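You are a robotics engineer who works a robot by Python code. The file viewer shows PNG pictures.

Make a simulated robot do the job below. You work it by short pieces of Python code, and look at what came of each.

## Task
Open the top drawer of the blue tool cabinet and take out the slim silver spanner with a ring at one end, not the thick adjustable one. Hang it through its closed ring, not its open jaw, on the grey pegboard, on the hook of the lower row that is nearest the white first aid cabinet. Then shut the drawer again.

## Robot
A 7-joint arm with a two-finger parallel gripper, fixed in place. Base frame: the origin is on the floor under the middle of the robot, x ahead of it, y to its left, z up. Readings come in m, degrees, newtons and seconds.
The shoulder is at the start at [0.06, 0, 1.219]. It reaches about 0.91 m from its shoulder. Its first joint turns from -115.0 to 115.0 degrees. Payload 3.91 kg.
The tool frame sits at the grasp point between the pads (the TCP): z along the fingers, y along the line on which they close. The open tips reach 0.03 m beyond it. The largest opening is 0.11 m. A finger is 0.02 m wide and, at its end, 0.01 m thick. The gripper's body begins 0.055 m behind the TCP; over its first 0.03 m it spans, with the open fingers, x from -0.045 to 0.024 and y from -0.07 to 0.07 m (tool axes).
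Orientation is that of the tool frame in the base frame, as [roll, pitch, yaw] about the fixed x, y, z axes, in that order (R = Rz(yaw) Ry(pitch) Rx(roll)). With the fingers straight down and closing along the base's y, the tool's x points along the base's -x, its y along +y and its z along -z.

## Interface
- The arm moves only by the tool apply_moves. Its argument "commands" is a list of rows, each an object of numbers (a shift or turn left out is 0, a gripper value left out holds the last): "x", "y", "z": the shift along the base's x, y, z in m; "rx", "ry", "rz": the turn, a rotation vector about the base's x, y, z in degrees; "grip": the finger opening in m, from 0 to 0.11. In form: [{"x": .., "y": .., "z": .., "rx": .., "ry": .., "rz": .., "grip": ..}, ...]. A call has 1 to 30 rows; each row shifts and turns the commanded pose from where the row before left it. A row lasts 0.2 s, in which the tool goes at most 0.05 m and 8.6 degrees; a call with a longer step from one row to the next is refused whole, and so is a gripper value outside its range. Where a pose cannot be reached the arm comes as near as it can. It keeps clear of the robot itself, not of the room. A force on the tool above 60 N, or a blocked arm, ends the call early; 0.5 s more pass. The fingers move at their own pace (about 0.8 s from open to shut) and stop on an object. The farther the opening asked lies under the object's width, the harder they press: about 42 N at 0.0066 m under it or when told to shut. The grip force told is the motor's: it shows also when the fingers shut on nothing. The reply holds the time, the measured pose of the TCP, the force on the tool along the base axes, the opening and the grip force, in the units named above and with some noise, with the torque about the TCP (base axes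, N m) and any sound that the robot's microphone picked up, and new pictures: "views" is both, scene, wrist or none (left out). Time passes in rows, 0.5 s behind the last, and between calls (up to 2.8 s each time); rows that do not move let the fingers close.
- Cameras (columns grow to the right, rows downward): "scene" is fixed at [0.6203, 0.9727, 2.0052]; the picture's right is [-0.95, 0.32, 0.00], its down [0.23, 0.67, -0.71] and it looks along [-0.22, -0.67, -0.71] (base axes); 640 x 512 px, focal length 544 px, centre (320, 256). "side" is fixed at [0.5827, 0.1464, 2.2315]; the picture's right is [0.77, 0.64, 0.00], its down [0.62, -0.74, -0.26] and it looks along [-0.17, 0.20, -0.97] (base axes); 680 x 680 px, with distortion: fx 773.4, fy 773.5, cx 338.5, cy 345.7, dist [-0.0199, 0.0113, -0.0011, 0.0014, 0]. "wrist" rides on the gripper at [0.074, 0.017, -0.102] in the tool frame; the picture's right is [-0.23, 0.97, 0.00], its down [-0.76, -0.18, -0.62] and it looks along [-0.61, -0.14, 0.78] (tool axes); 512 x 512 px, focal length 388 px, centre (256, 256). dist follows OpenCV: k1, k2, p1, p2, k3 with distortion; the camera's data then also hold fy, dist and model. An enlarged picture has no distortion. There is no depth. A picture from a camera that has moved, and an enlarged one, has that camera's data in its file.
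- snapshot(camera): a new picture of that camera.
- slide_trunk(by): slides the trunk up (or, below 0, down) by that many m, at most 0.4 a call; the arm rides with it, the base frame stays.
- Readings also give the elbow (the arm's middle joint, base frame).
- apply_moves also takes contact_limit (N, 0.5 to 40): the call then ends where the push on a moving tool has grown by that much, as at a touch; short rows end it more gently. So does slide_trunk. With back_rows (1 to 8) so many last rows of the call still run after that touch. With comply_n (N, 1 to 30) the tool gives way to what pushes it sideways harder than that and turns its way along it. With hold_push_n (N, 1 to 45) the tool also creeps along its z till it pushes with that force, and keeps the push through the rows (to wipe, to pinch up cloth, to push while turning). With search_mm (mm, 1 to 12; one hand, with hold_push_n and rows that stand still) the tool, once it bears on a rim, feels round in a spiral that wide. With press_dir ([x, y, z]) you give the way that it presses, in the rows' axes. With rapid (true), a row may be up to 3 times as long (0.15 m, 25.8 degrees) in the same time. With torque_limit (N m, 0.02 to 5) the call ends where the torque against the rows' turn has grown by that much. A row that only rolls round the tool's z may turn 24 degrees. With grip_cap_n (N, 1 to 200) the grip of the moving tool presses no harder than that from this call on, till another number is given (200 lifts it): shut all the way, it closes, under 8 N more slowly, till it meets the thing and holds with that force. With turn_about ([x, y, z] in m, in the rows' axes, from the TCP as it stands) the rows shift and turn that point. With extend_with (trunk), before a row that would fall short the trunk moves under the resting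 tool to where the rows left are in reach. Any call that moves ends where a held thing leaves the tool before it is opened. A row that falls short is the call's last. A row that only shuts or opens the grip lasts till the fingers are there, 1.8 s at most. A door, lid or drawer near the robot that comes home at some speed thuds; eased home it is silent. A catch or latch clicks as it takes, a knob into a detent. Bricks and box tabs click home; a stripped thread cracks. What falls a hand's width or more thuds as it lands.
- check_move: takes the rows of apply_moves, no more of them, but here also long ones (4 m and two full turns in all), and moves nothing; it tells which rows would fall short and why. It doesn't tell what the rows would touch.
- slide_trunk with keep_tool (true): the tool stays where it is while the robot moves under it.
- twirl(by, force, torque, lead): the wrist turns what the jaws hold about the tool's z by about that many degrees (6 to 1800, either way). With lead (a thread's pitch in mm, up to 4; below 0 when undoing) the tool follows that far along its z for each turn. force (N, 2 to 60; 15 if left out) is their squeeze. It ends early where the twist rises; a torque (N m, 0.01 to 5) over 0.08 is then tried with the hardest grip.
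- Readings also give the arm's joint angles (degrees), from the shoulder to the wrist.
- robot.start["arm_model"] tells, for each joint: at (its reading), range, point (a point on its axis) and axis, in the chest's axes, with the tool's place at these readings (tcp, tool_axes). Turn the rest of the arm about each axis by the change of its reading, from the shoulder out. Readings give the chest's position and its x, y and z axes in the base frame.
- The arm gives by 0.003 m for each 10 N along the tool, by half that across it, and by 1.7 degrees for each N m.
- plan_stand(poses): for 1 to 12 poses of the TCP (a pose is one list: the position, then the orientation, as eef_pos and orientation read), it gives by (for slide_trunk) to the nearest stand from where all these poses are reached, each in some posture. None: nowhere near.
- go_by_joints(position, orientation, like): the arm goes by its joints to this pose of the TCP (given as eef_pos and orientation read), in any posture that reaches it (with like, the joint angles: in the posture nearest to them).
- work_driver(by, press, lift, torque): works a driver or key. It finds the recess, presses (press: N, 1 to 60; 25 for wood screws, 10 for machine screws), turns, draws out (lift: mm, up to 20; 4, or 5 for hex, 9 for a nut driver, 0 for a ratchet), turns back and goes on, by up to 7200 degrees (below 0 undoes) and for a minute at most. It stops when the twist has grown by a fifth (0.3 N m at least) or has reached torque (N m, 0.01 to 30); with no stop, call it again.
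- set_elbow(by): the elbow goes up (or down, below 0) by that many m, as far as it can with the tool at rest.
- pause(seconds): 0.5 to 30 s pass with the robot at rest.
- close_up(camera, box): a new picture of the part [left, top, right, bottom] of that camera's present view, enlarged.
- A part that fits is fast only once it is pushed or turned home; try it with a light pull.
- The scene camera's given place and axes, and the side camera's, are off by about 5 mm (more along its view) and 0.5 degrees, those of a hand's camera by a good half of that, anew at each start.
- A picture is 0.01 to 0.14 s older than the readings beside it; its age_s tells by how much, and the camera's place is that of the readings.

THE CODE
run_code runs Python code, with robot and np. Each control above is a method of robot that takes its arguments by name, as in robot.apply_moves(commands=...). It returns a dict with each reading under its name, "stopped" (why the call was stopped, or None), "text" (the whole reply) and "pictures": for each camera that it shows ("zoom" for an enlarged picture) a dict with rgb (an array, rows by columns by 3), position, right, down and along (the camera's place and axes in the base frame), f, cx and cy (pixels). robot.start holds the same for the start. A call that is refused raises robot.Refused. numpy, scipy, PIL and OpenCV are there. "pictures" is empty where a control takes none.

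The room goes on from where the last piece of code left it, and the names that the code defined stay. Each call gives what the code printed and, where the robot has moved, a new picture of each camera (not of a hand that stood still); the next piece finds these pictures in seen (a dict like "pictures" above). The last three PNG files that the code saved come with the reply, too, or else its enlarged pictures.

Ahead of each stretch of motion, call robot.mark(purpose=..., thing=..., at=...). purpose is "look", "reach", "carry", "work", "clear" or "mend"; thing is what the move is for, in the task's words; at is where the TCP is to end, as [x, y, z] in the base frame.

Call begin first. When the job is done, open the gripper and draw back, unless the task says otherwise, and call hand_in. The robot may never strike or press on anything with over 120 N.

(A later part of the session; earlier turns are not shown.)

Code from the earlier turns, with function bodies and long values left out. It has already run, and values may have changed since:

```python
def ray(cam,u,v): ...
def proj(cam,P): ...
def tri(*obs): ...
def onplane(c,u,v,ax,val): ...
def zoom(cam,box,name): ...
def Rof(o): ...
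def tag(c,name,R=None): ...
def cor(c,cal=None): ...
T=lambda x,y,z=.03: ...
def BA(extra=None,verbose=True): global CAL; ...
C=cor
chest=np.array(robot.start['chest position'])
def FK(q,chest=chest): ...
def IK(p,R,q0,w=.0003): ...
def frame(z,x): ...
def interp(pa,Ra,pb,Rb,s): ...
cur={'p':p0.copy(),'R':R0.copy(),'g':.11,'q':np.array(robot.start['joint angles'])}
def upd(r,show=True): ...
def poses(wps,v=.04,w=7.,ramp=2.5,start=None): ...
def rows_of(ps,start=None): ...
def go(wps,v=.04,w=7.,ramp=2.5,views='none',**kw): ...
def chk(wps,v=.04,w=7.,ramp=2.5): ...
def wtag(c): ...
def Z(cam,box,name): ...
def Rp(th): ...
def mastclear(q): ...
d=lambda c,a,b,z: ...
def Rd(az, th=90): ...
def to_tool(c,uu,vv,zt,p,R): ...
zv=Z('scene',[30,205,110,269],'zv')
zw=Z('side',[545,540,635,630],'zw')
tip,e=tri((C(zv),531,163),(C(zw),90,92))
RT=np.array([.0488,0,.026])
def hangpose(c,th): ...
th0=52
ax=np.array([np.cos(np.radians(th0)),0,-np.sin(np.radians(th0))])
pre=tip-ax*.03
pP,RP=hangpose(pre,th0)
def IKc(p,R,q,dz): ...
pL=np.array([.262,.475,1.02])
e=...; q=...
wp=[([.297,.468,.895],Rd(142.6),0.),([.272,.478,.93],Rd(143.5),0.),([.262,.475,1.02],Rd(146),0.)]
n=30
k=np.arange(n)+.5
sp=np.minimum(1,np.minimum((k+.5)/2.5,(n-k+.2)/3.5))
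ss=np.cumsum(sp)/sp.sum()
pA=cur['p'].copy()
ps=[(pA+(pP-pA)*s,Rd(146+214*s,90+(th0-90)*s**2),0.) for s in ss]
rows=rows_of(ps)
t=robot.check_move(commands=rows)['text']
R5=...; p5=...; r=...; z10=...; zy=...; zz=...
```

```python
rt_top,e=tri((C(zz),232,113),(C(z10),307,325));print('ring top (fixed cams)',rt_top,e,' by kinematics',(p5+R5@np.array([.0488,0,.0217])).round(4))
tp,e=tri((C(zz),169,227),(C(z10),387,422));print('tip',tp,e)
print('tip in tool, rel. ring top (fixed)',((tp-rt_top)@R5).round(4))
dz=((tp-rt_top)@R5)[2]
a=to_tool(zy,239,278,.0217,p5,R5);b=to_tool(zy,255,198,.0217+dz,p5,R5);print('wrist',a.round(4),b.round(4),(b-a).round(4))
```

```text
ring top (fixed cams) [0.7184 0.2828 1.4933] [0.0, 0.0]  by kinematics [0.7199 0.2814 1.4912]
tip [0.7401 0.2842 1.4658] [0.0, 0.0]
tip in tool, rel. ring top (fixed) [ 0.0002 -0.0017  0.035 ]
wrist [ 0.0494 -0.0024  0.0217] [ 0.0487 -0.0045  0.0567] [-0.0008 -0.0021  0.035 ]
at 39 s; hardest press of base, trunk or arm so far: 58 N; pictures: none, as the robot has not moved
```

```python
wire=np.array([[.7401,1.4658],[.7467,1.4507],[.7485,1.4484],[.7512,1.4476],[.8118,1.4442]])
tt=np.r_[0,np.cumsum(np.linalg.norm(np.diff(wire,axis=0),axis=1))];sN=np.linspace(0,tt[-1],400);Wp=np.c_[np.interp(sN,tt,wire[:,0]),np.interp(sN,tt,wire[:,1])]
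def clr(c,th):
    t=np.radians(th);a=np.array([np.cos(t),-np.sin(t)]);b=np.array([np.sin(t),np.cos(t)]);D=Wp-c
    A=np.maximum(abs(D@a)-.00425,0);B=np.maximum(.0069-abs(D@b),0)
    return np.hypot(A,B).min()-.0025
for c,th in[([.7401,1.4658],52),([.7425,1.460],52),([.7445,1.456],52),([.7465,1.4525],48),([.749,1.4497],36),([.752,1.4482],24),([.757,1.4472],15),([.765,1.4467],8),([.775,1.446],4)]:print(c,th,round(clr(np.array(c),th),4))
ringnow=rt_top+R5[:,2]*.00425;print(ringnow)
r=upd(robot.pause(seconds=.5)) if False else None
print(zy['position'],p5+R5@np.array([.074,.017,-.102]))
```

```text
[0.7401, 1.4658] 52 0.0031
[0.7425, 1.46] 52 0.003
[0.7445, 1.456] 52 0.003
[0.7465, 1.4525] 48 0.0031
[0.749, 1.4497] 36 0.003
[0.752, 1.4482] 24 0.0031
[0.757, 1.4472] 15 0.0033
[0.765, 1.4467] 8 0.0039
[0.775, 1.446] 4 0.0041
[0.72101652 0.28276748 1.48995108]
[0.6645 0.2661 1.6042] [0.66355451 0.2653828  1.60434989]
at 39 s; hardest press of base, trunk or arm so far: 58 N; pictures: none, as the robot has not moved
```

```python
HY=.2845
def ringrows(c0,t0,path):
    p,R=hangpose(c0,t0);return rows_of([(*hangpose(c,t),0.) for c,t in path],start=(p,R,0.))
path=[([.7245,.2836,1.4857],52),([.729,.2843,1.480],52),([.7335,HY,1.4745],52),([.737,HY,1.470],52),([.740,HY,1.4655],52),([.7425,HY,1.460],52)]
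robot.mark(purpose='carry',thing='slim silver spanner',at=[float(x) for x in hangpose([.775,HY,1.4415],4)[0]])
r=upd(robot.apply_moves(commands=ringrows(ringnow,52,path),contact_limit=4));print(r['text'].split('\n')[-4:])
za1=Z('wrist',[150,0,280,130],'za1');za2=Z('scene',[60,195,140,259],'za2');za3=Z('side',[520,515,600,595],'za3')
```

```text
{'stopped': None, 'time_s': 41.1, 'eef_pos': [0.6911, 0.2853, 1.4483], 'orientation': [179.7, -37.9, 0.2], 'wrist_force': [0.0, 0.2, -0.3], 'moment': [0.04, -0.02, 0.0], 'grip_width': 0.012, 'grasp_force': 42.4, 'joint angles': [-5.3, 45.3, 51.5, 64.9, -66.9, 62.3, -119.3], 'elbow': [0.351, 0.0554, 1.6121]}
['stops so far: 1']
['chest position: [0.0013, -0.0003, 1.3544]', 'chest axes: [[1.0, -0.0001, -0.0002], [0.0001, 1.0, -0.0001], [0.0002, 0.0001, 1.0]]', 'hardest press of base, trunk or arm so far: 58 N', 'stops so far: 1']
za1 (512, 512, 3) 1528.1 417.5 1008.2
za2 (512, 640, 3) 4352.2 2080.0 488.0
za3 (680, 680, 3) 6516.7 -1530.3 -1429.9
at 41 s; hardest press of base, trunk or arm so far: 58 N; pictures: scene, wrist, side, za1.png, za2.png, za3.png
```

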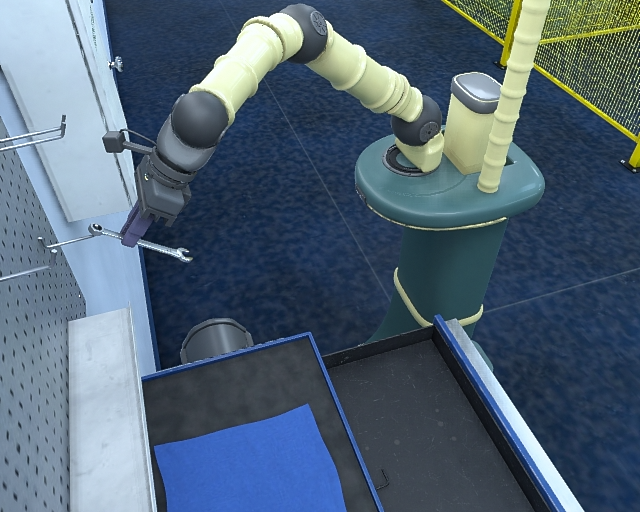

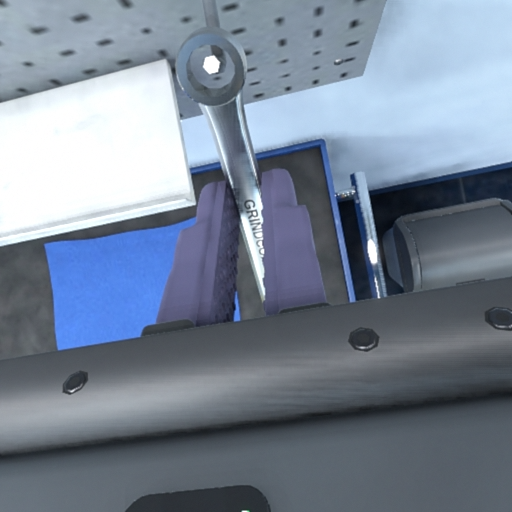

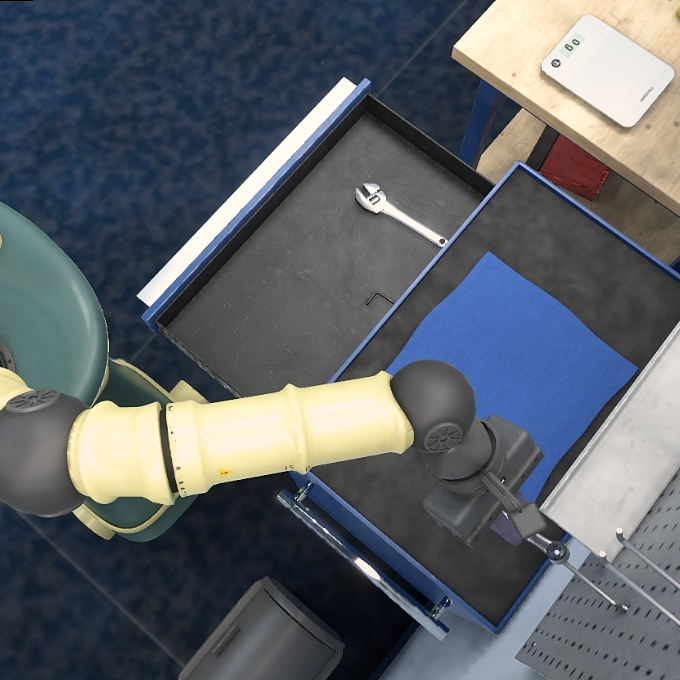

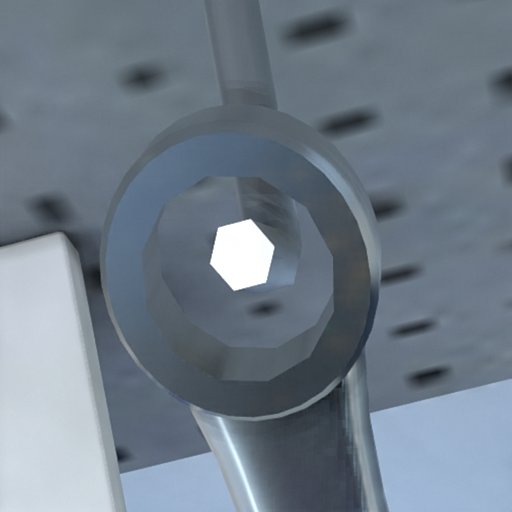

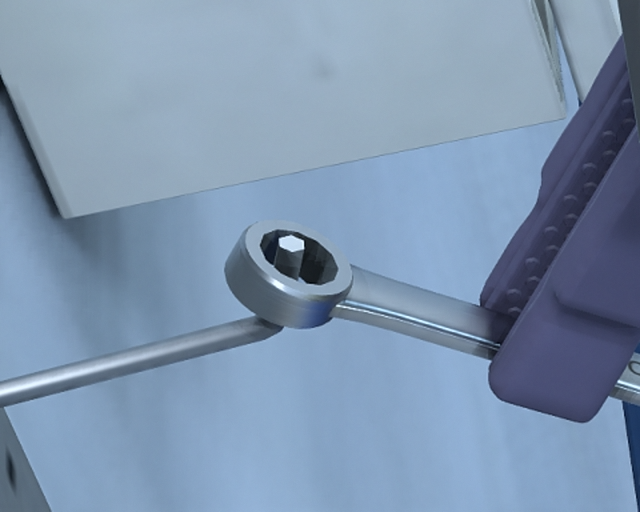

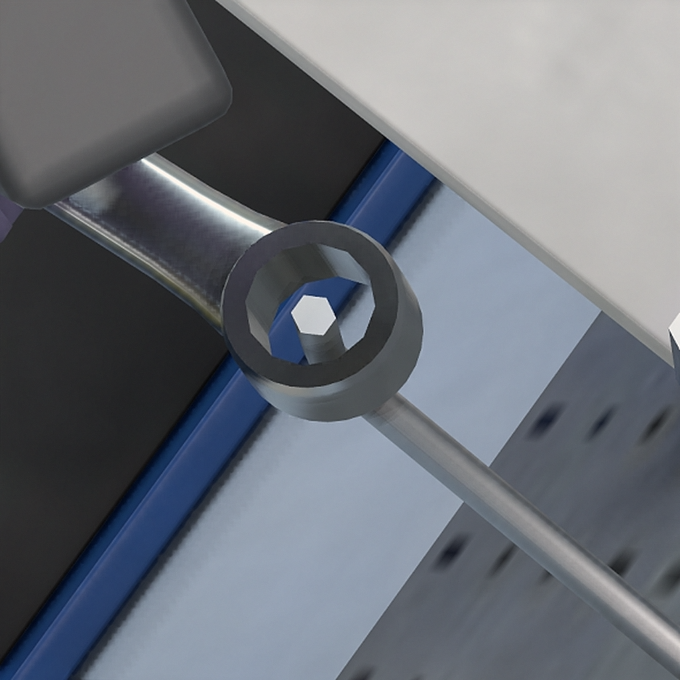

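```python
rt2,e=tri((C(za2),299,259),(C(za3),310,304));c0=rt2+Rd(0,52)[:,2]*.00425;print(rt2,e,c0)
path=[([.7440,HY,1.4570],52),([.7455,HY,1.4545],50.5),([.7467,HY,1.4523],47),([.748,HY,1.4508],42),([.749,HY,1.4497],36),([.7503,HY,1.4488],30),([.752,HY,1.4482],24),([.7545,HY,1.4476],19),([.758,HY,1.4471],14),([.763,HY,1.4467],10),([.769,HY,1.4463],6.5),([.775,HY,1.4458],4.5),([.778,HY,1.4452],4)]
rows=ringrows(c0,52,path)
t=robot.check_move(commands=rows)['text'];print(t)
if t.startswith('every row') and np.linalg.norm(c0-[.7425,HY,1.46])<.003:
    r=upd(robot.apply_moves(commands=rows,contact_limit=5));print(r['text'].split('\n')[-8:])
    za1=Z('wrist',[150,0,280,130],'za1');za2=Z('scene',[35,205,135,285],'za2');za3=Z('side',[535,530,635,630],'za3')
```

```text
[0.7396 0.2854 1.4629] [0.0001, 0.0001] [0.74221656 0.2854     1.45955095]
every row is in reach
{'stopped': None, 'time_s': 45.3, 'eef_pos': [0.7509, 0.2858, 1.3961], 'orientation': [-178.9, -85.9, -1.3], 'wrist_force': [-1.0, 0.1, -0.3], 'moment': [-0.01, 0.03, -0.02], 'grip_width': 0.012, 'grasp_force': 41.7, 'joint angles': [-11.5, 50.8, 32.0, 86.0, -142.2, 59.3, -47.7], 'elbow': [0.373, 0.083, 1.5759]}
['stops so far: 1']
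['joint angles: [-11.5, 50.8, 32.0, 86.0, -142.2, 59.3, -47.7]', 'elbow: [0.373, 0.083, 1.5759]', "joints allow a turn about the tool's z of: [250.0, -220.0]", 'trunk travel left (down, up): [-0.94, 0.05]', 'chest position: [-0.0, 0.0002, 1.3552]', 'chest axes: [[1.0, -0.0001, -0.0002], [0.0001, 1.0, -0.0001], [0.0002, 0.0001, 1.0]]', 'hardest press of base, trunk or arm so far: 58 N', 'stops so far: 1']
za1 (512, 512, 3) 1528.1 417.5 1008.2
za2 (512, 640, 3) 3481.8 1824.0 326.4
za3 (680, 680, 3) 5205.9 -1324.0 -1243.7
at 45 s; hardest press of base, trunk or arm so far: 58 N; pictures: scene, wrist, side, za1.png, za2.png, za3.png
```

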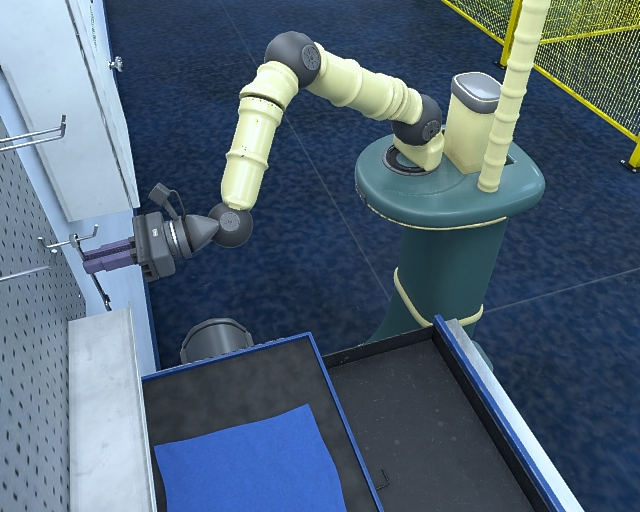

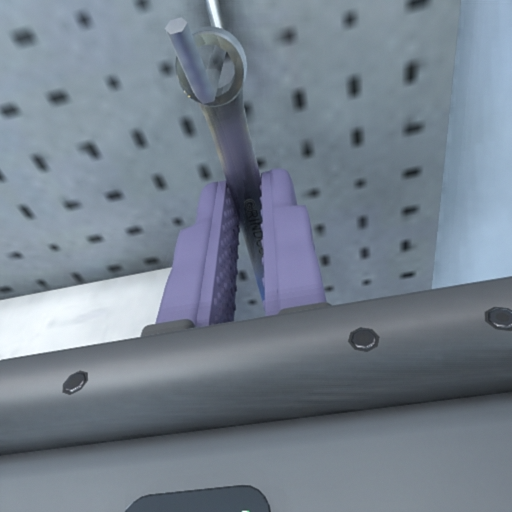

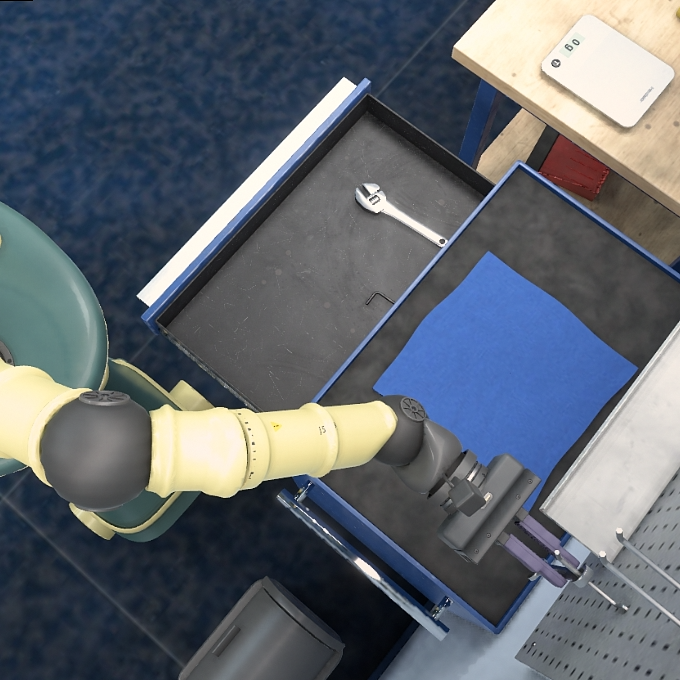

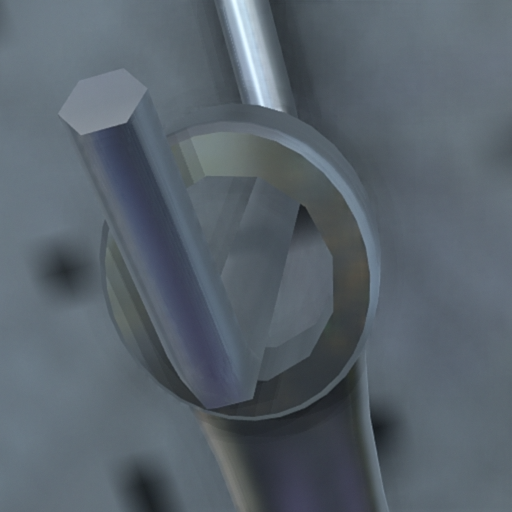

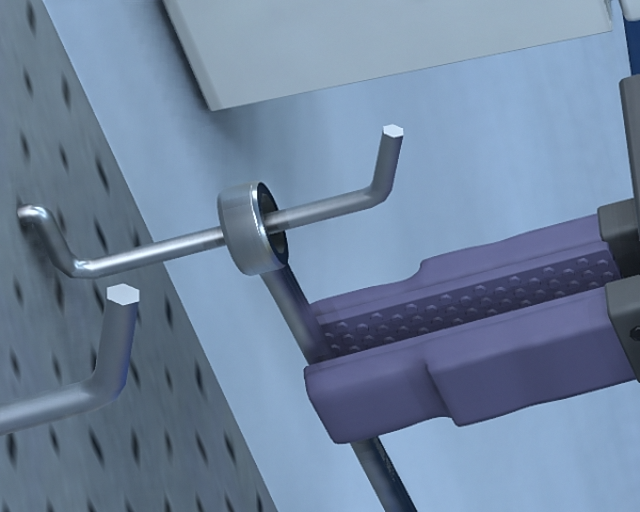

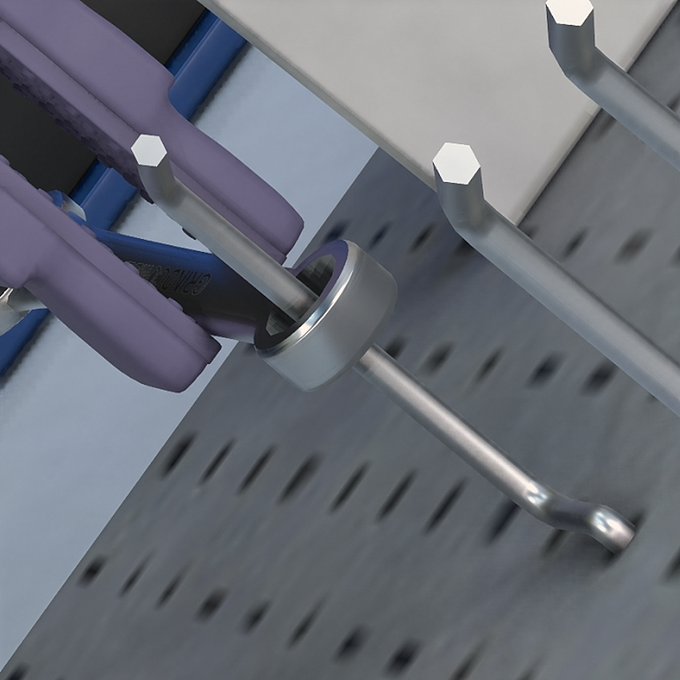

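```python
r=upd(robot.apply_moves(commands=[dict(z=-.0012)]*3,contact_limit=2));print(r['text'].split('\n')[-7:])
robot.mark(purpose='clear',thing='slim silver spanner',at=[.66,.29,1.385])
rows=[dict(grip=.04),dict(x=-.01),dict(x=-.022,z=-.002),dict(x=-.03,z=-.003),dict(x=-.02,z=-.002),dict(x=-.008)]
r=upd(robot.apply_moves(commands=rows));cur['g']=.04;print(r['text'].split('\n')[-7:])
za2=Z('scene',[30,205,180,325],'za2')
```

```text
{'stopped': None, 'time_s': 46.2, 'eef_pos': [0.7511, 0.2858, 1.3939], 'orientation': [-178.9, -85.9, -1.3], 'wrist_force': [0.0, 0.0, -1.3], 'moment': [-0.01, -0.01, 0.04], 'grip_width': 0.012, 'grasp_force': 42.1, 'joint angles': [-11.6, 51.2, 31.9, 85.8, -142.4, 59.4, -47.5], 'elbow': [0.3721, 0.0846, 1.5737]}
['stops so far: 1']
['elbow: [0.3721, 0.0846, 1.5737]', "joints allow a turn about the tool's z of: [250.0, -220.0]", 'trunk travel left (down, up): [-0.94, 0.05]', 'chest position: [0.0001, 0.0003, 1.3552]', 'chest axes: [[1.0, -0.0001, -0.0003], [0.0001, 1.0, -0.0001], [0.0003, 0.0001, 1.0]]', 'hardest press of base, trunk or arm so far: 58 N', 'stops so far: 1']
{'stopped': None, 'time_s': 48.1, 'eef_pos': [0.6606, 0.2837, 1.3859], 'orientation': [-178.9, -85.9, -1.4], 'wrist_force': [-0.3, 0.4, -0.6], 'moment': [0.02, 0.01, 0.02], 'grip_width': 0.04, 'grasp_force': 0.1, 'joint angles': [-12.3, 44.0, 33.8, 105.0, -140.9, 71.2, -40.1], 'elbow': [0.341, 0.0821, 1.612]}
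['stops so far: 1']
['elbow: [0.341, 0.0821, 1.612]', "joints allow a turn about the tool's z of: [250.0, -220.0]", 'trunk travel left (down, up): [-0.94, 0.05]', 'chest position: [0.0014, -0.0003, 1.3541]', 'chest axes: [[1.0, -0.0001, -0.0001], [0.0001, 1.0, -0.0001], [0.0001, 0.0001, 1.0]]', 'hardest press of base, trunk or arm so far: 58 N', 'stops so far: 1']
za2 (512, 640, 3) 2321.2 1237.3 217.6
at 48 s; hardest press of base, trunk or arm so far: 58 N; pictures: scene, wrist, side, za2.png
```

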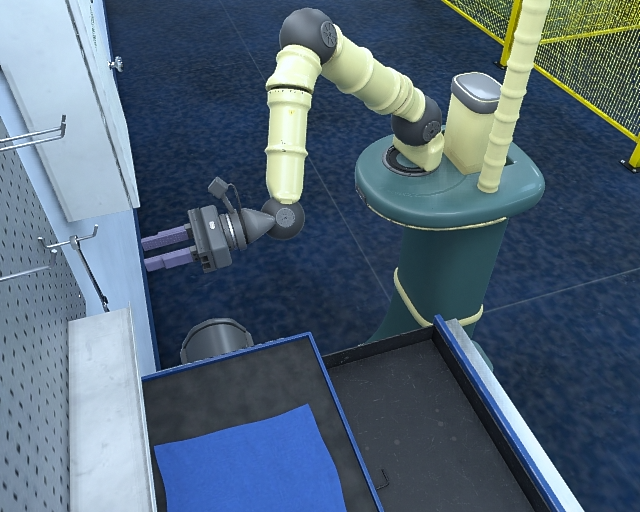

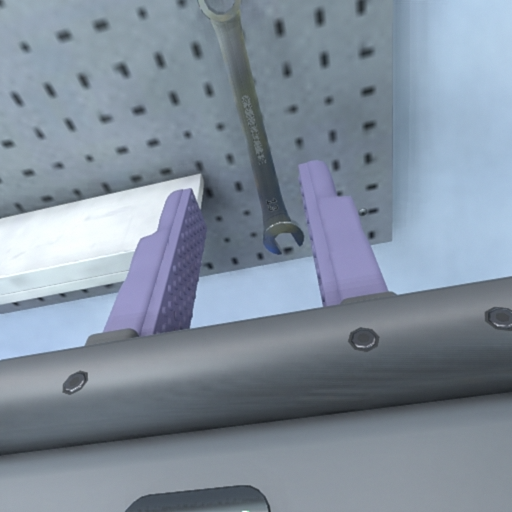

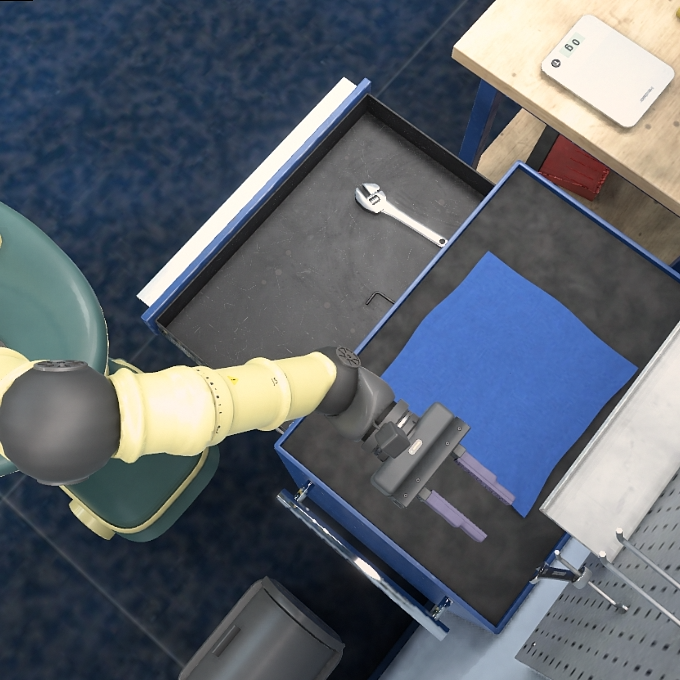

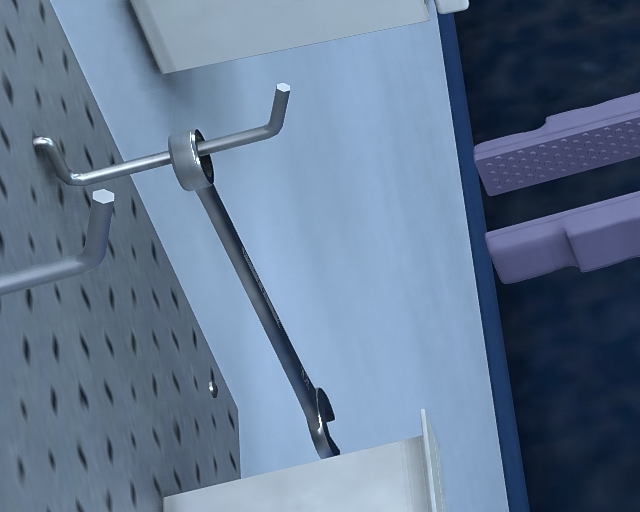

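```python
zb1=Z('side',[120,270,190,340],'zb1')
s3=dict(seen['side']);s3['name']='side';c3=dict(seen['scene']);c3['name']='scene'
print(tri((C(s3),137,296.5),(C(c3),456,319.5)))
wp=[([.40,.42,1.24],Rd(0,42),.04),([.10,.535,1.05],Rd(0,85),.04),([-.012,.55,.985],Rd(0,90),.04),([-.022,.55,.935],Rd(0,90),.04)]
ps=poses(wp,v=.042,w=7);q=cur['q'].copy()
for p,R,g in ps:
    q,e=IKc(p,R,q,.136);print(p.round(3),q.round(0),round(e,3),round(mastclear(q),3),(FK(q)[2][3]+[0,0,.136]).round(2))
for x in(.1,.2,.345):
    q,e=IKc([x,.55,.935],Rd(0,90),q,.136);print(x,q.round(0),round(e,3),round(mastclear(q),3))
rows=rows_of(ps);print(len(rows),robot.check_move(commands=rows+[dict(x=.37)])['text'])
```

```text
zb1 (680, 680, 3) 7472.5 2116.7 733.3
(array([0.0184, 0.2592, 0.922 ]), [0.0001, 0.0001])
[0.65 0.29 1.38] [ -13.   44.   34.  106. -139.   71.  -40.] 0.0 0.123 [0.34 0.09 1.61]
[0.626 0.304 1.368] [ -15.   43.   36.  108. -135.   72.  -41.] 0.0 0.123 [0.33 0.09 1.62]
[0.593 0.322 1.35 ] [ -17.   43.   38.  110. -129.   73.  -42.] 0.0 0.123 [0.33 0.11 1.62]
[0.56  0.341 1.332] [ -19.   44.   40.  112. -123.   73.  -43.] 0.0 0.123 [0.32 0.12 1.62]
[0.527 0.359 1.313] [ -22.   44.   42.  113. -118.   74.  -43.] 0.0 0.123 [0.32 0.13 1.61]
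[0.493 0.376 1.294] [ -25.   46.   44.  113. -113.   75.  -43.] 0.0 0.123 [0.32 0.15 1.61]
[0.46  0.392 1.275] [ -27.   47.   46.  113. -108.   75.  -43.] 0.0 0.123 [0.32 0.16 1.6 ]
[0.426 0.408 1.255] [ -30.   49.   48.  112. -103.   75.  -43.] 0.0 0.123 [0.32 0.18 1.59]
[0.392 0.423 1.235] [ -32.   51.   50.  111. -100.   75.  -42.] 0.0 0.123 [0.32 0.19 1.58]
[0.359 0.439 1.215] [-35.  54.  52. 110. -96.  75. -42.] 0.0 0.123 [0.31 0.21 1.56]
[0.326 0.454 1.194] [-37.  57.  53. 108. -93.  74. -42.] 0.0 0.123 [0.31 0.23 1.55]
[0.293 0.469 1.173] [-39.  60.  55. 106. -90.  73. -42.] 0.0 0.122 [0.31 0.24 1.53]
[0.26  0.483 1.151] [-41.  64.  57. 103. -87.  72. -42.] 0.0 0.121 [0.31 0.26 1.51]
[0.226 0.497 1.13 ] [-43.  67.  58. 101. -85.  70. -42.] 0.0 0.12 [0.31 0.27 1.49]
[0.193 0.51  1.108] [-45.  71.  59.  98. -84.  68. -41.] 0.0 0.119 [0.3  0.29 1.46]
[0.158 0.521 1.086] [-48.  75.  60.  96. -83.  67. -41.] 0.0 0.117 [0.29 0.3  1.44]
[0.124 0.53  1.064] [-51.  78.  60.  93. -83.  65. -40.] 0.0 0.114 [0.28 0.32 1.42]
[0.088 0.537 1.043] [-54.  81.  60.  91. -83.  64. -38.] 0.0 0.11 [0.26 0.33 1.4 ]
[0.05  0.543 1.027] [-58.  84.  61.  88. -83.  63. -36.] 0.0 0.105 [0.24 0.35 1.38]
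[0.012 0.548 1.009] [-62.  86.  61.  85. -84.  62. -35.] 0.0 0.099 [0.21 0.36 1.36]
[-0.015  0.55   0.978] [-66.  90.  60.  82. -85.  60. -34.] 0.0 0.093 [0.19 0.37 1.34]
[-0.021  0.55   0.948] [-67.  93.  59.  79. -87.  59. -34.] 0.0 0.09 [0.18 0.37 1.31]
[-0.022  0.55   0.935] [-68.  94.  58.  77. -87.  58. -34.] 0.0 0.089 [0.18 0.37 1.3 ]
0.1 [-55.  93.  56.  79. -87.  56. -46.] 0.0 0.109
0.2 [-47.  94.  57.  74. -84.  57. -60.] 0.0 0.118
0.345 [-40.  98.  60.  56. -79.  61. -85.] 0.0 0.122
23 every row is in reach
at 48 s; hardest press of base, trunk or arm so far: 58 N; pictures: scene, wrist, side, zb1.png
```

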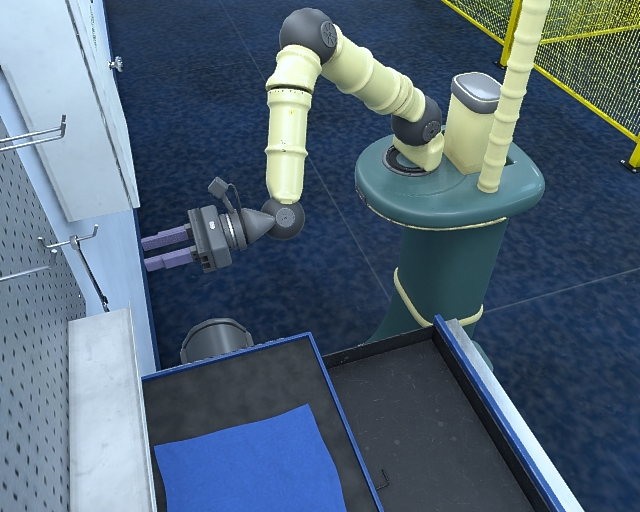

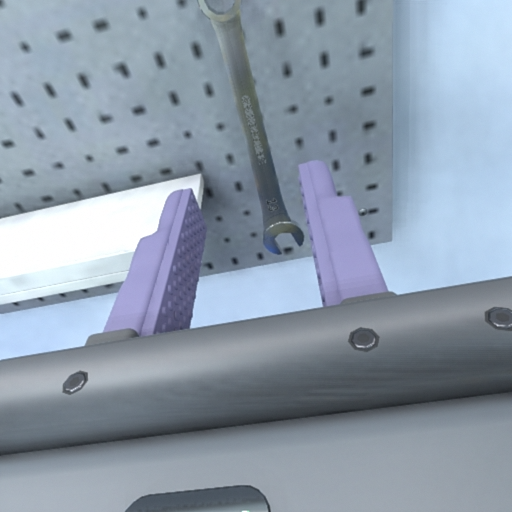

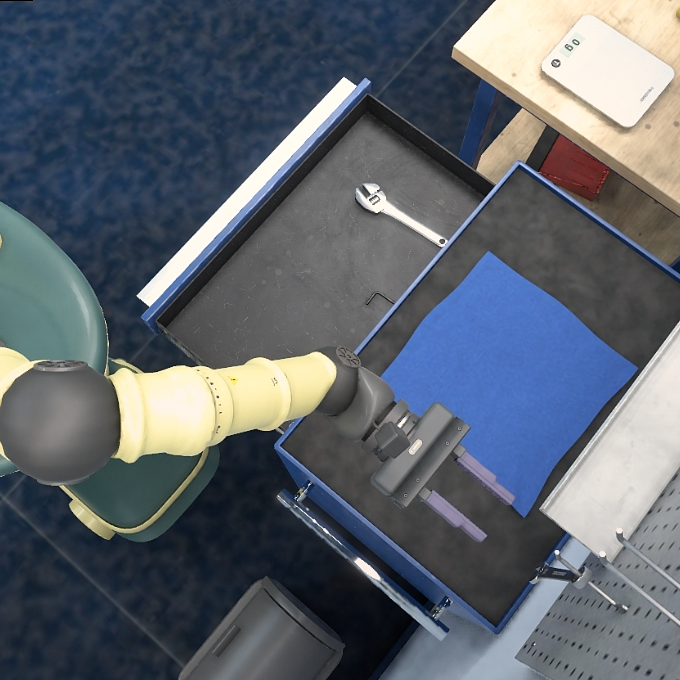

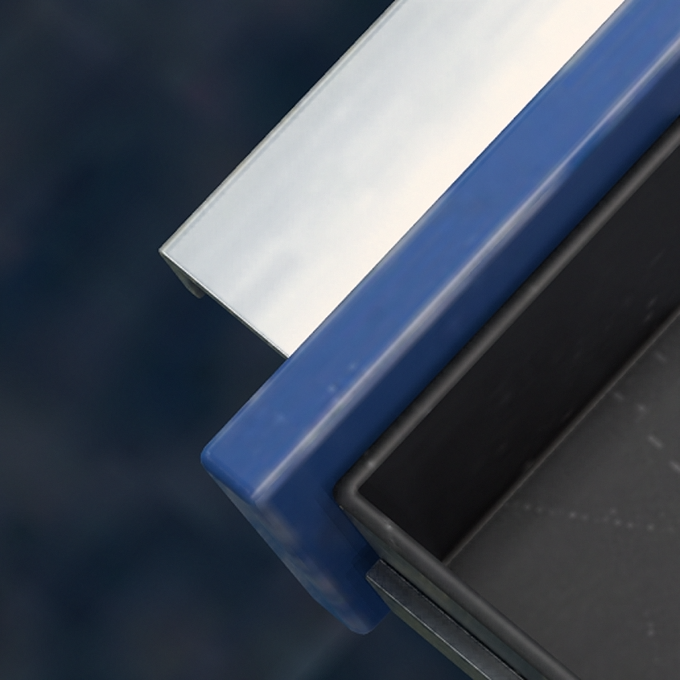

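```python
wp=[([.40,.42,1.24],Rd(0,42),.04),([.10,.525,1.05],Rd(0,85),.04),([-.006,.54,.985],Rd(0,90),.04),([-.014,.54,.935],Rd(0,90),.04)]
robot.mark(purpose='reach',thing='top drawer of the blue tool cabinet',at=[-.014,.54,.935])
r=go(wp,v=.042,w=7);print(r['text'].split('\n')[-7:])
```

```text
23 rows
{'stopped': None, 'time_s': 53.2, 'eef_pos': [-0.0144, 0.542, 0.9353], 'orientation': [-180.0, -0.1, 0.2], 'wrist_force': [0.4, -0.5, -0.6], 'moment': [-0.02, 0.0, 0.03], 'grip_width': 0.04, 'grasp_force': 0.1, 'joint angles': [-66.2, 94.6, 58.0, 79.6, -89.0, 57.8, -33.2], 'elbow': [0.1854, 0.3662, 1.3056]}
['stops so far: 1']
['elbow: [0.1854, 0.3662, 1.3056]', "joints allow a turn about the tool's z of: [270.0, -130.0]", 'trunk travel left (down, up): [-0.94, 0.05]', 'chest position: [-0.0005, -0.0004, 1.358]', 'chest axes: [[1.0, -0.0001, -0.0001], [0.0001, 1.0, -0.0002], [0.0001, 0.0002, 1.0]]', 'hardest press of base, trunk or arm so far: 58 N', 'stops so far: 1']
at 53 s; hardest press of base, trunk or arm so far: 58 N; pictures: scene, wrist, side
```

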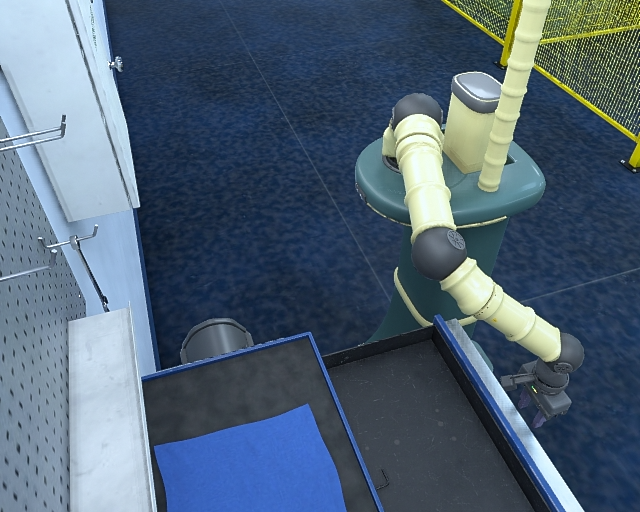

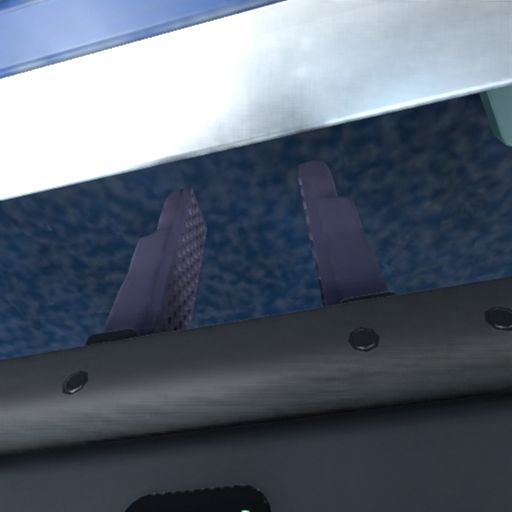

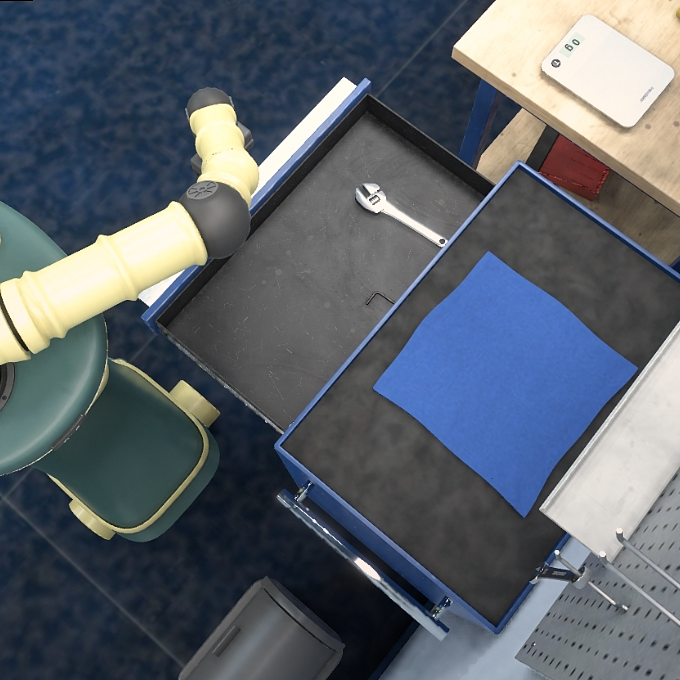

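```python
robot.mark(purpose='work',thing='top drawer of the blue tool cabinet',at=[.346,.542,.935])
st_=np.array([.007,.008,.008,.010,.015]+[.022]*11+[.018,.014,.009,.006]);st_*=(.323-cur['p'][0])/st_.sum()
rows=[dict(x=float(s)) for s in st_]
t=robot.check_move(commands=rows+[dict(x=.03)])['text'];print(t)
if t.startswith('every row'):
    r=upd(robot.apply_moves(commands=rows));print(r['text'].split('\n')[-7:])
    if r['stopped'] is None:
        r=upd(robot.apply_moves(commands=[dict(x=.004)]*4+[dict(x=.002)]*7,contact_limit=12));print(r['text'])
zb2=Z('side',[255,380,345,470],'zb2');zb3=Z('scene',[285,315,385,395],'zb3')
```

```text
every row is in reach
{'stopped': None, 'time_s': 57.5, 'eef_pos': [0.3218, 0.5391, 0.9357], 'orientation': [-180.0, 0.0, 0.1], 'wrist_force': [-3.4, -0.3, 1.6], 'moment': [-0.02, -0.02, -0.09], 'grip_width': 0.04, 'grasp_force': 0.0, 'joint angles': [-39.3, 95.6, 57.5, 63.2, -79.6, 58.6, -78.9], 'elbow': [0.3384, 0.2661, 1.2972]}
['stops so far: 1']
['elbow: [0.3384, 0.2661, 1.2972]', "joints allow a turn about the tool's z of: [320.0, -90.0]", 'trunk travel left (down, up): [-0.94, 0.05]', 'chest position: [-0.0005, -0.0, 1.3539]', 'chest axes: [[1.0, -0.0001, 0.0], [0.0001, 1.0, 0.0], [0.0, 0.0, 1.0]]', 'hardest press of base, trunk or arm so far: 58 N', 'stops so far: 1']
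{'stopped': "stopped in row 11: the force on the tool changed by as much as was asked; the commanded pose now lies on the row's line, as far along as the tool got", 'time_s': 60.4, 'eef_pos': [0.344, 0.5415, 0.9355], 'orientation': [-179.9, 0.4, -0.1], 'wrist_force': [-3.8, 0.7, 0.6], 'moment': [0.02, -0.02, -0.03], 'grip_width': 0.0399, 'grasp_force': 0.0, 'joint angles': [-38.9, 96.2, 57.8, 58.9, -77.3, 59.3, -84.0], 'elbow': [0.3383, 0.2663, 1.2952]}
['heard: click', 'stops so far: 1', "stopped in row 11: the force on the tool changed by as much as was asked; the commanded pose now lies on the row's line, as far along as the tool got"]
time_s: 60.4
eef_pos: [0.344, 0.5415, 0.9355]
orientation: [-179.9, 0.4, -0.1]
wrist_force: [-3.8, 0.7, 0.6]
moment: [0.02, -0.02, -0.03]
grip_width: 0.0399
grasp_force: 0.0
joint angles: [-38.9, 96.2, 57.8, 58.9, -77.3, 59.3, -84.0]
elbow: [0.3383, 0.2663, 1.2952]
joints allow a turn about the tool's z of: [310.0, -80.0]
trunk travel left (down, up): [-0.94, 0.05]
chest position: [-0.0009, 0.0002, 1.3539]
chest axes: [[1.0, -0.0003, 0.0004], [0.0003, 1.0, -0.0002], [-0.0004, 0.0002, 1.0]]
heard: click
hardest press of base, trunk or arm so far: 58 N
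stops so far: 1
stopped in row 11: the force on the tool changed by as much as was asked; the commanded pose now lies on the row's line, as far along as the tool got
zb2 (680, 680, 3) 5835.4 631.1 -259.1
zb3 (512, 640, 3) 3481.8 224.0 -377.6
at 60 s; hardest press of base, trunk or arm so far: 58 N; pictures: scene, wrist, side, zb2.png, zb3.png
```

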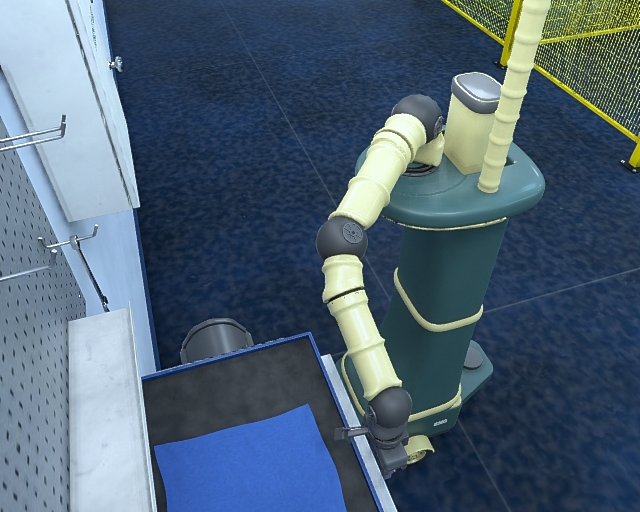

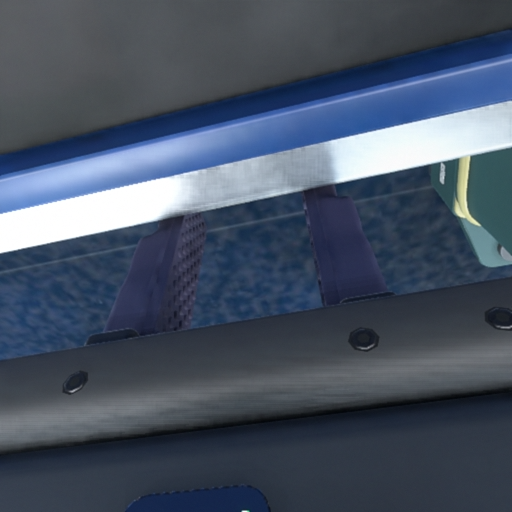

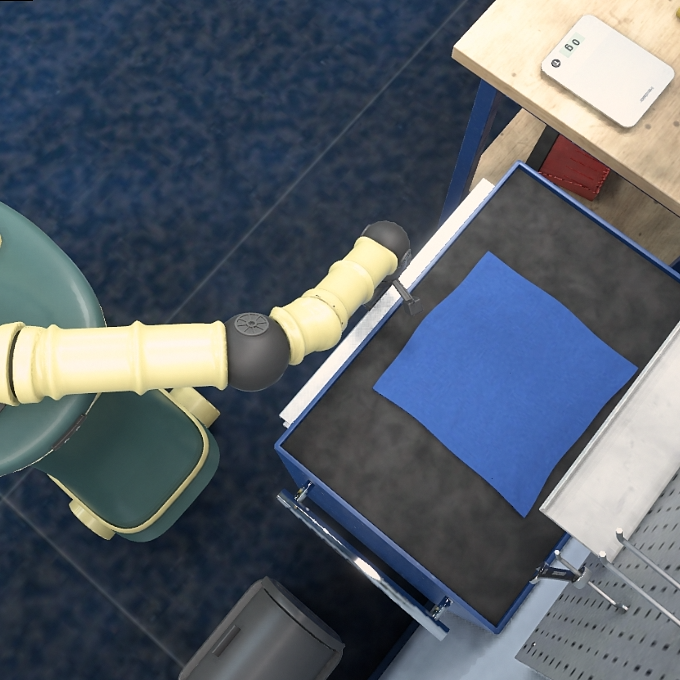

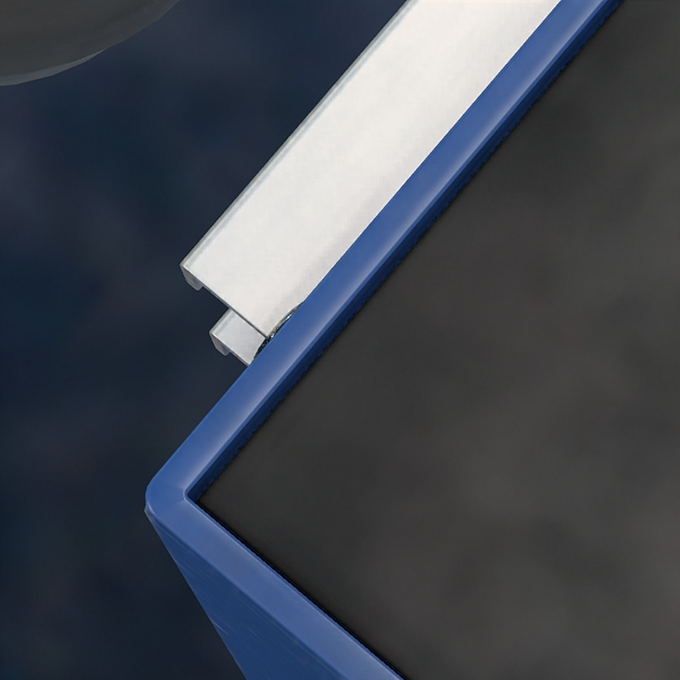

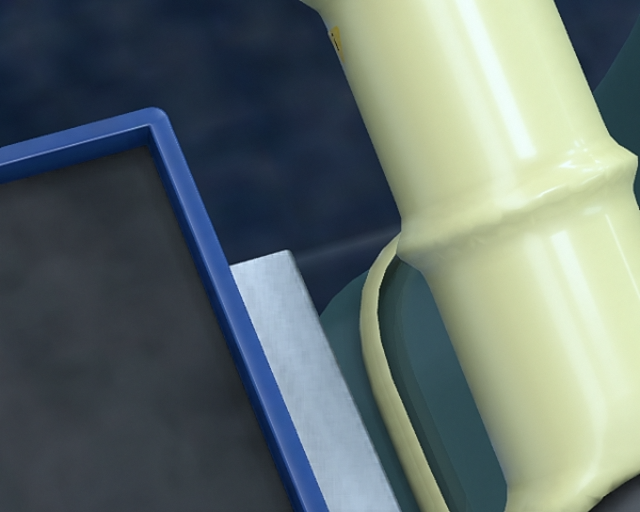

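```python
robot.mark(purpose='clear',thing='top drawer of the blue tool cabinet',at=[.22,.52,1.08])
wp=[([.31,.54,.952],Rd(0,90),.05),([.22,.52,1.08],Rd(0,90),.11)]
rows=rows_of(poses(wp,v=.035));t=robot.check_move(commands=rows)['text'];print(t)
if t.startswith('every row'):
    r=upd(robot.apply_moves(commands=rows));print(r['text'].split('\n')[-7:])
zb2=Z('side',[255,380,345,470],'zb2');za2=Z('scene',[30,205,180,325],'za2');za3=Z('side',[520,520,640,640],'za3')
```

```text
every row is in reach
{'stopped': None, 'time_s': 62.4, 'eef_pos': [0.2209, 0.5181, 1.0787], 'orientation': [-180.0, -0.4, 0.3], 'wrist_force': [0.0, 0.4, 0.1], 'moment': [-0.01, 0.01, 0.0], 'grip_width': 0.1097, 'grasp_force': 0.0, 'joint angles': [-38.4, 76.9, 61.2, 91.2, -76.1, 61.9, -57.5], 'elbow': [0.3412, 0.2625, 1.4245]}
['stops so far: 1']
['elbow: [0.3412, 0.2625, 1.4245]', "joints allow a turn about the tool's z of: [320.0, -110.0]", 'trunk travel left (down, up): [-0.94, 0.05]', 'chest position: [-0.0003, 0.0002, 1.3535]', 'chest axes: [[1.0, -0.0001, -0.0002], [0.0001, 1.0, -0.0003], [0.0002, 0.0003, 1.0]]', 'hardest press of base, trunk or arm so far: 58 N', 'stops so far: 1']
zb2 (680, 680, 3) 5835.4 631.1 -259.1
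za2 (512, 640, 3) 2321.2 1237.3 217.6
za3 (680, 680, 3) 4337.1 -1018.0 -979.7
at 62 s; hardest press of base, trunk or arm so far: 58 N; pictures: scene, wrist, side, zb2.png, za2.png, za3.png
```

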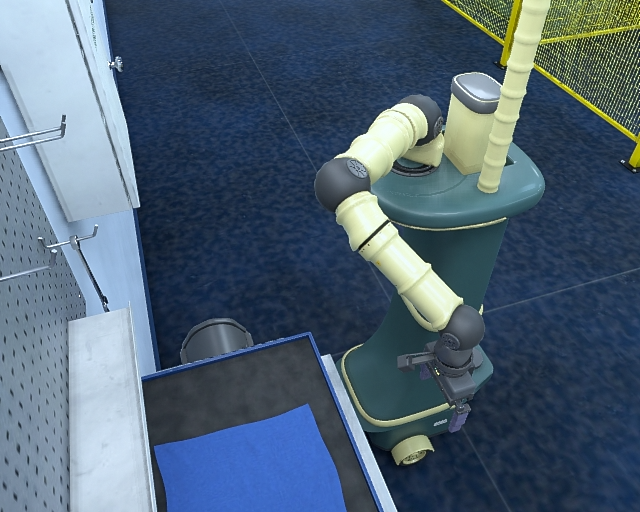

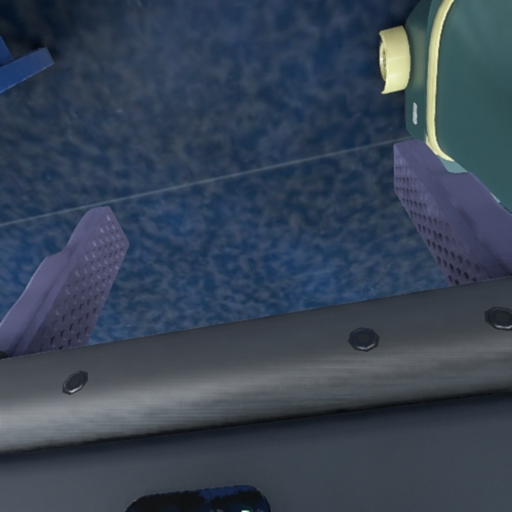

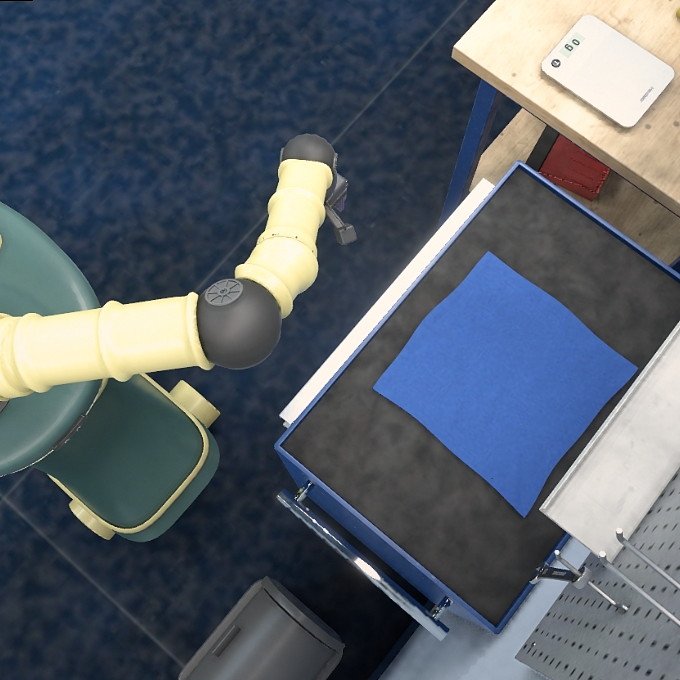

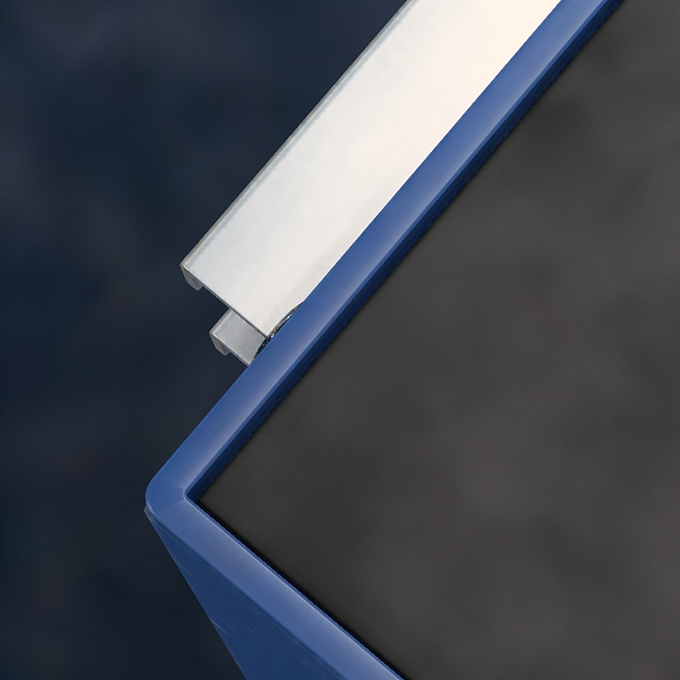

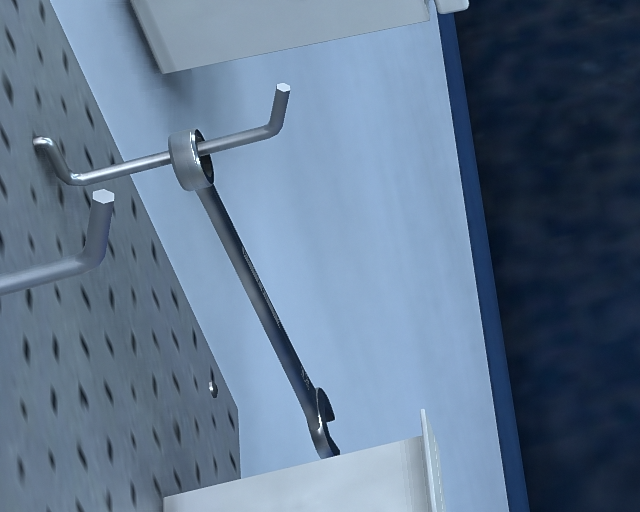

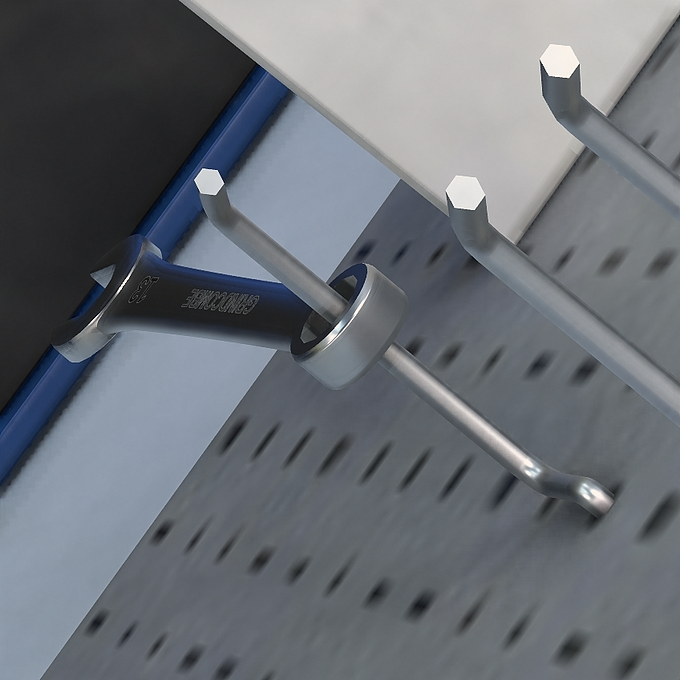

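Request:
hand_in()

```text
Handed in.
```

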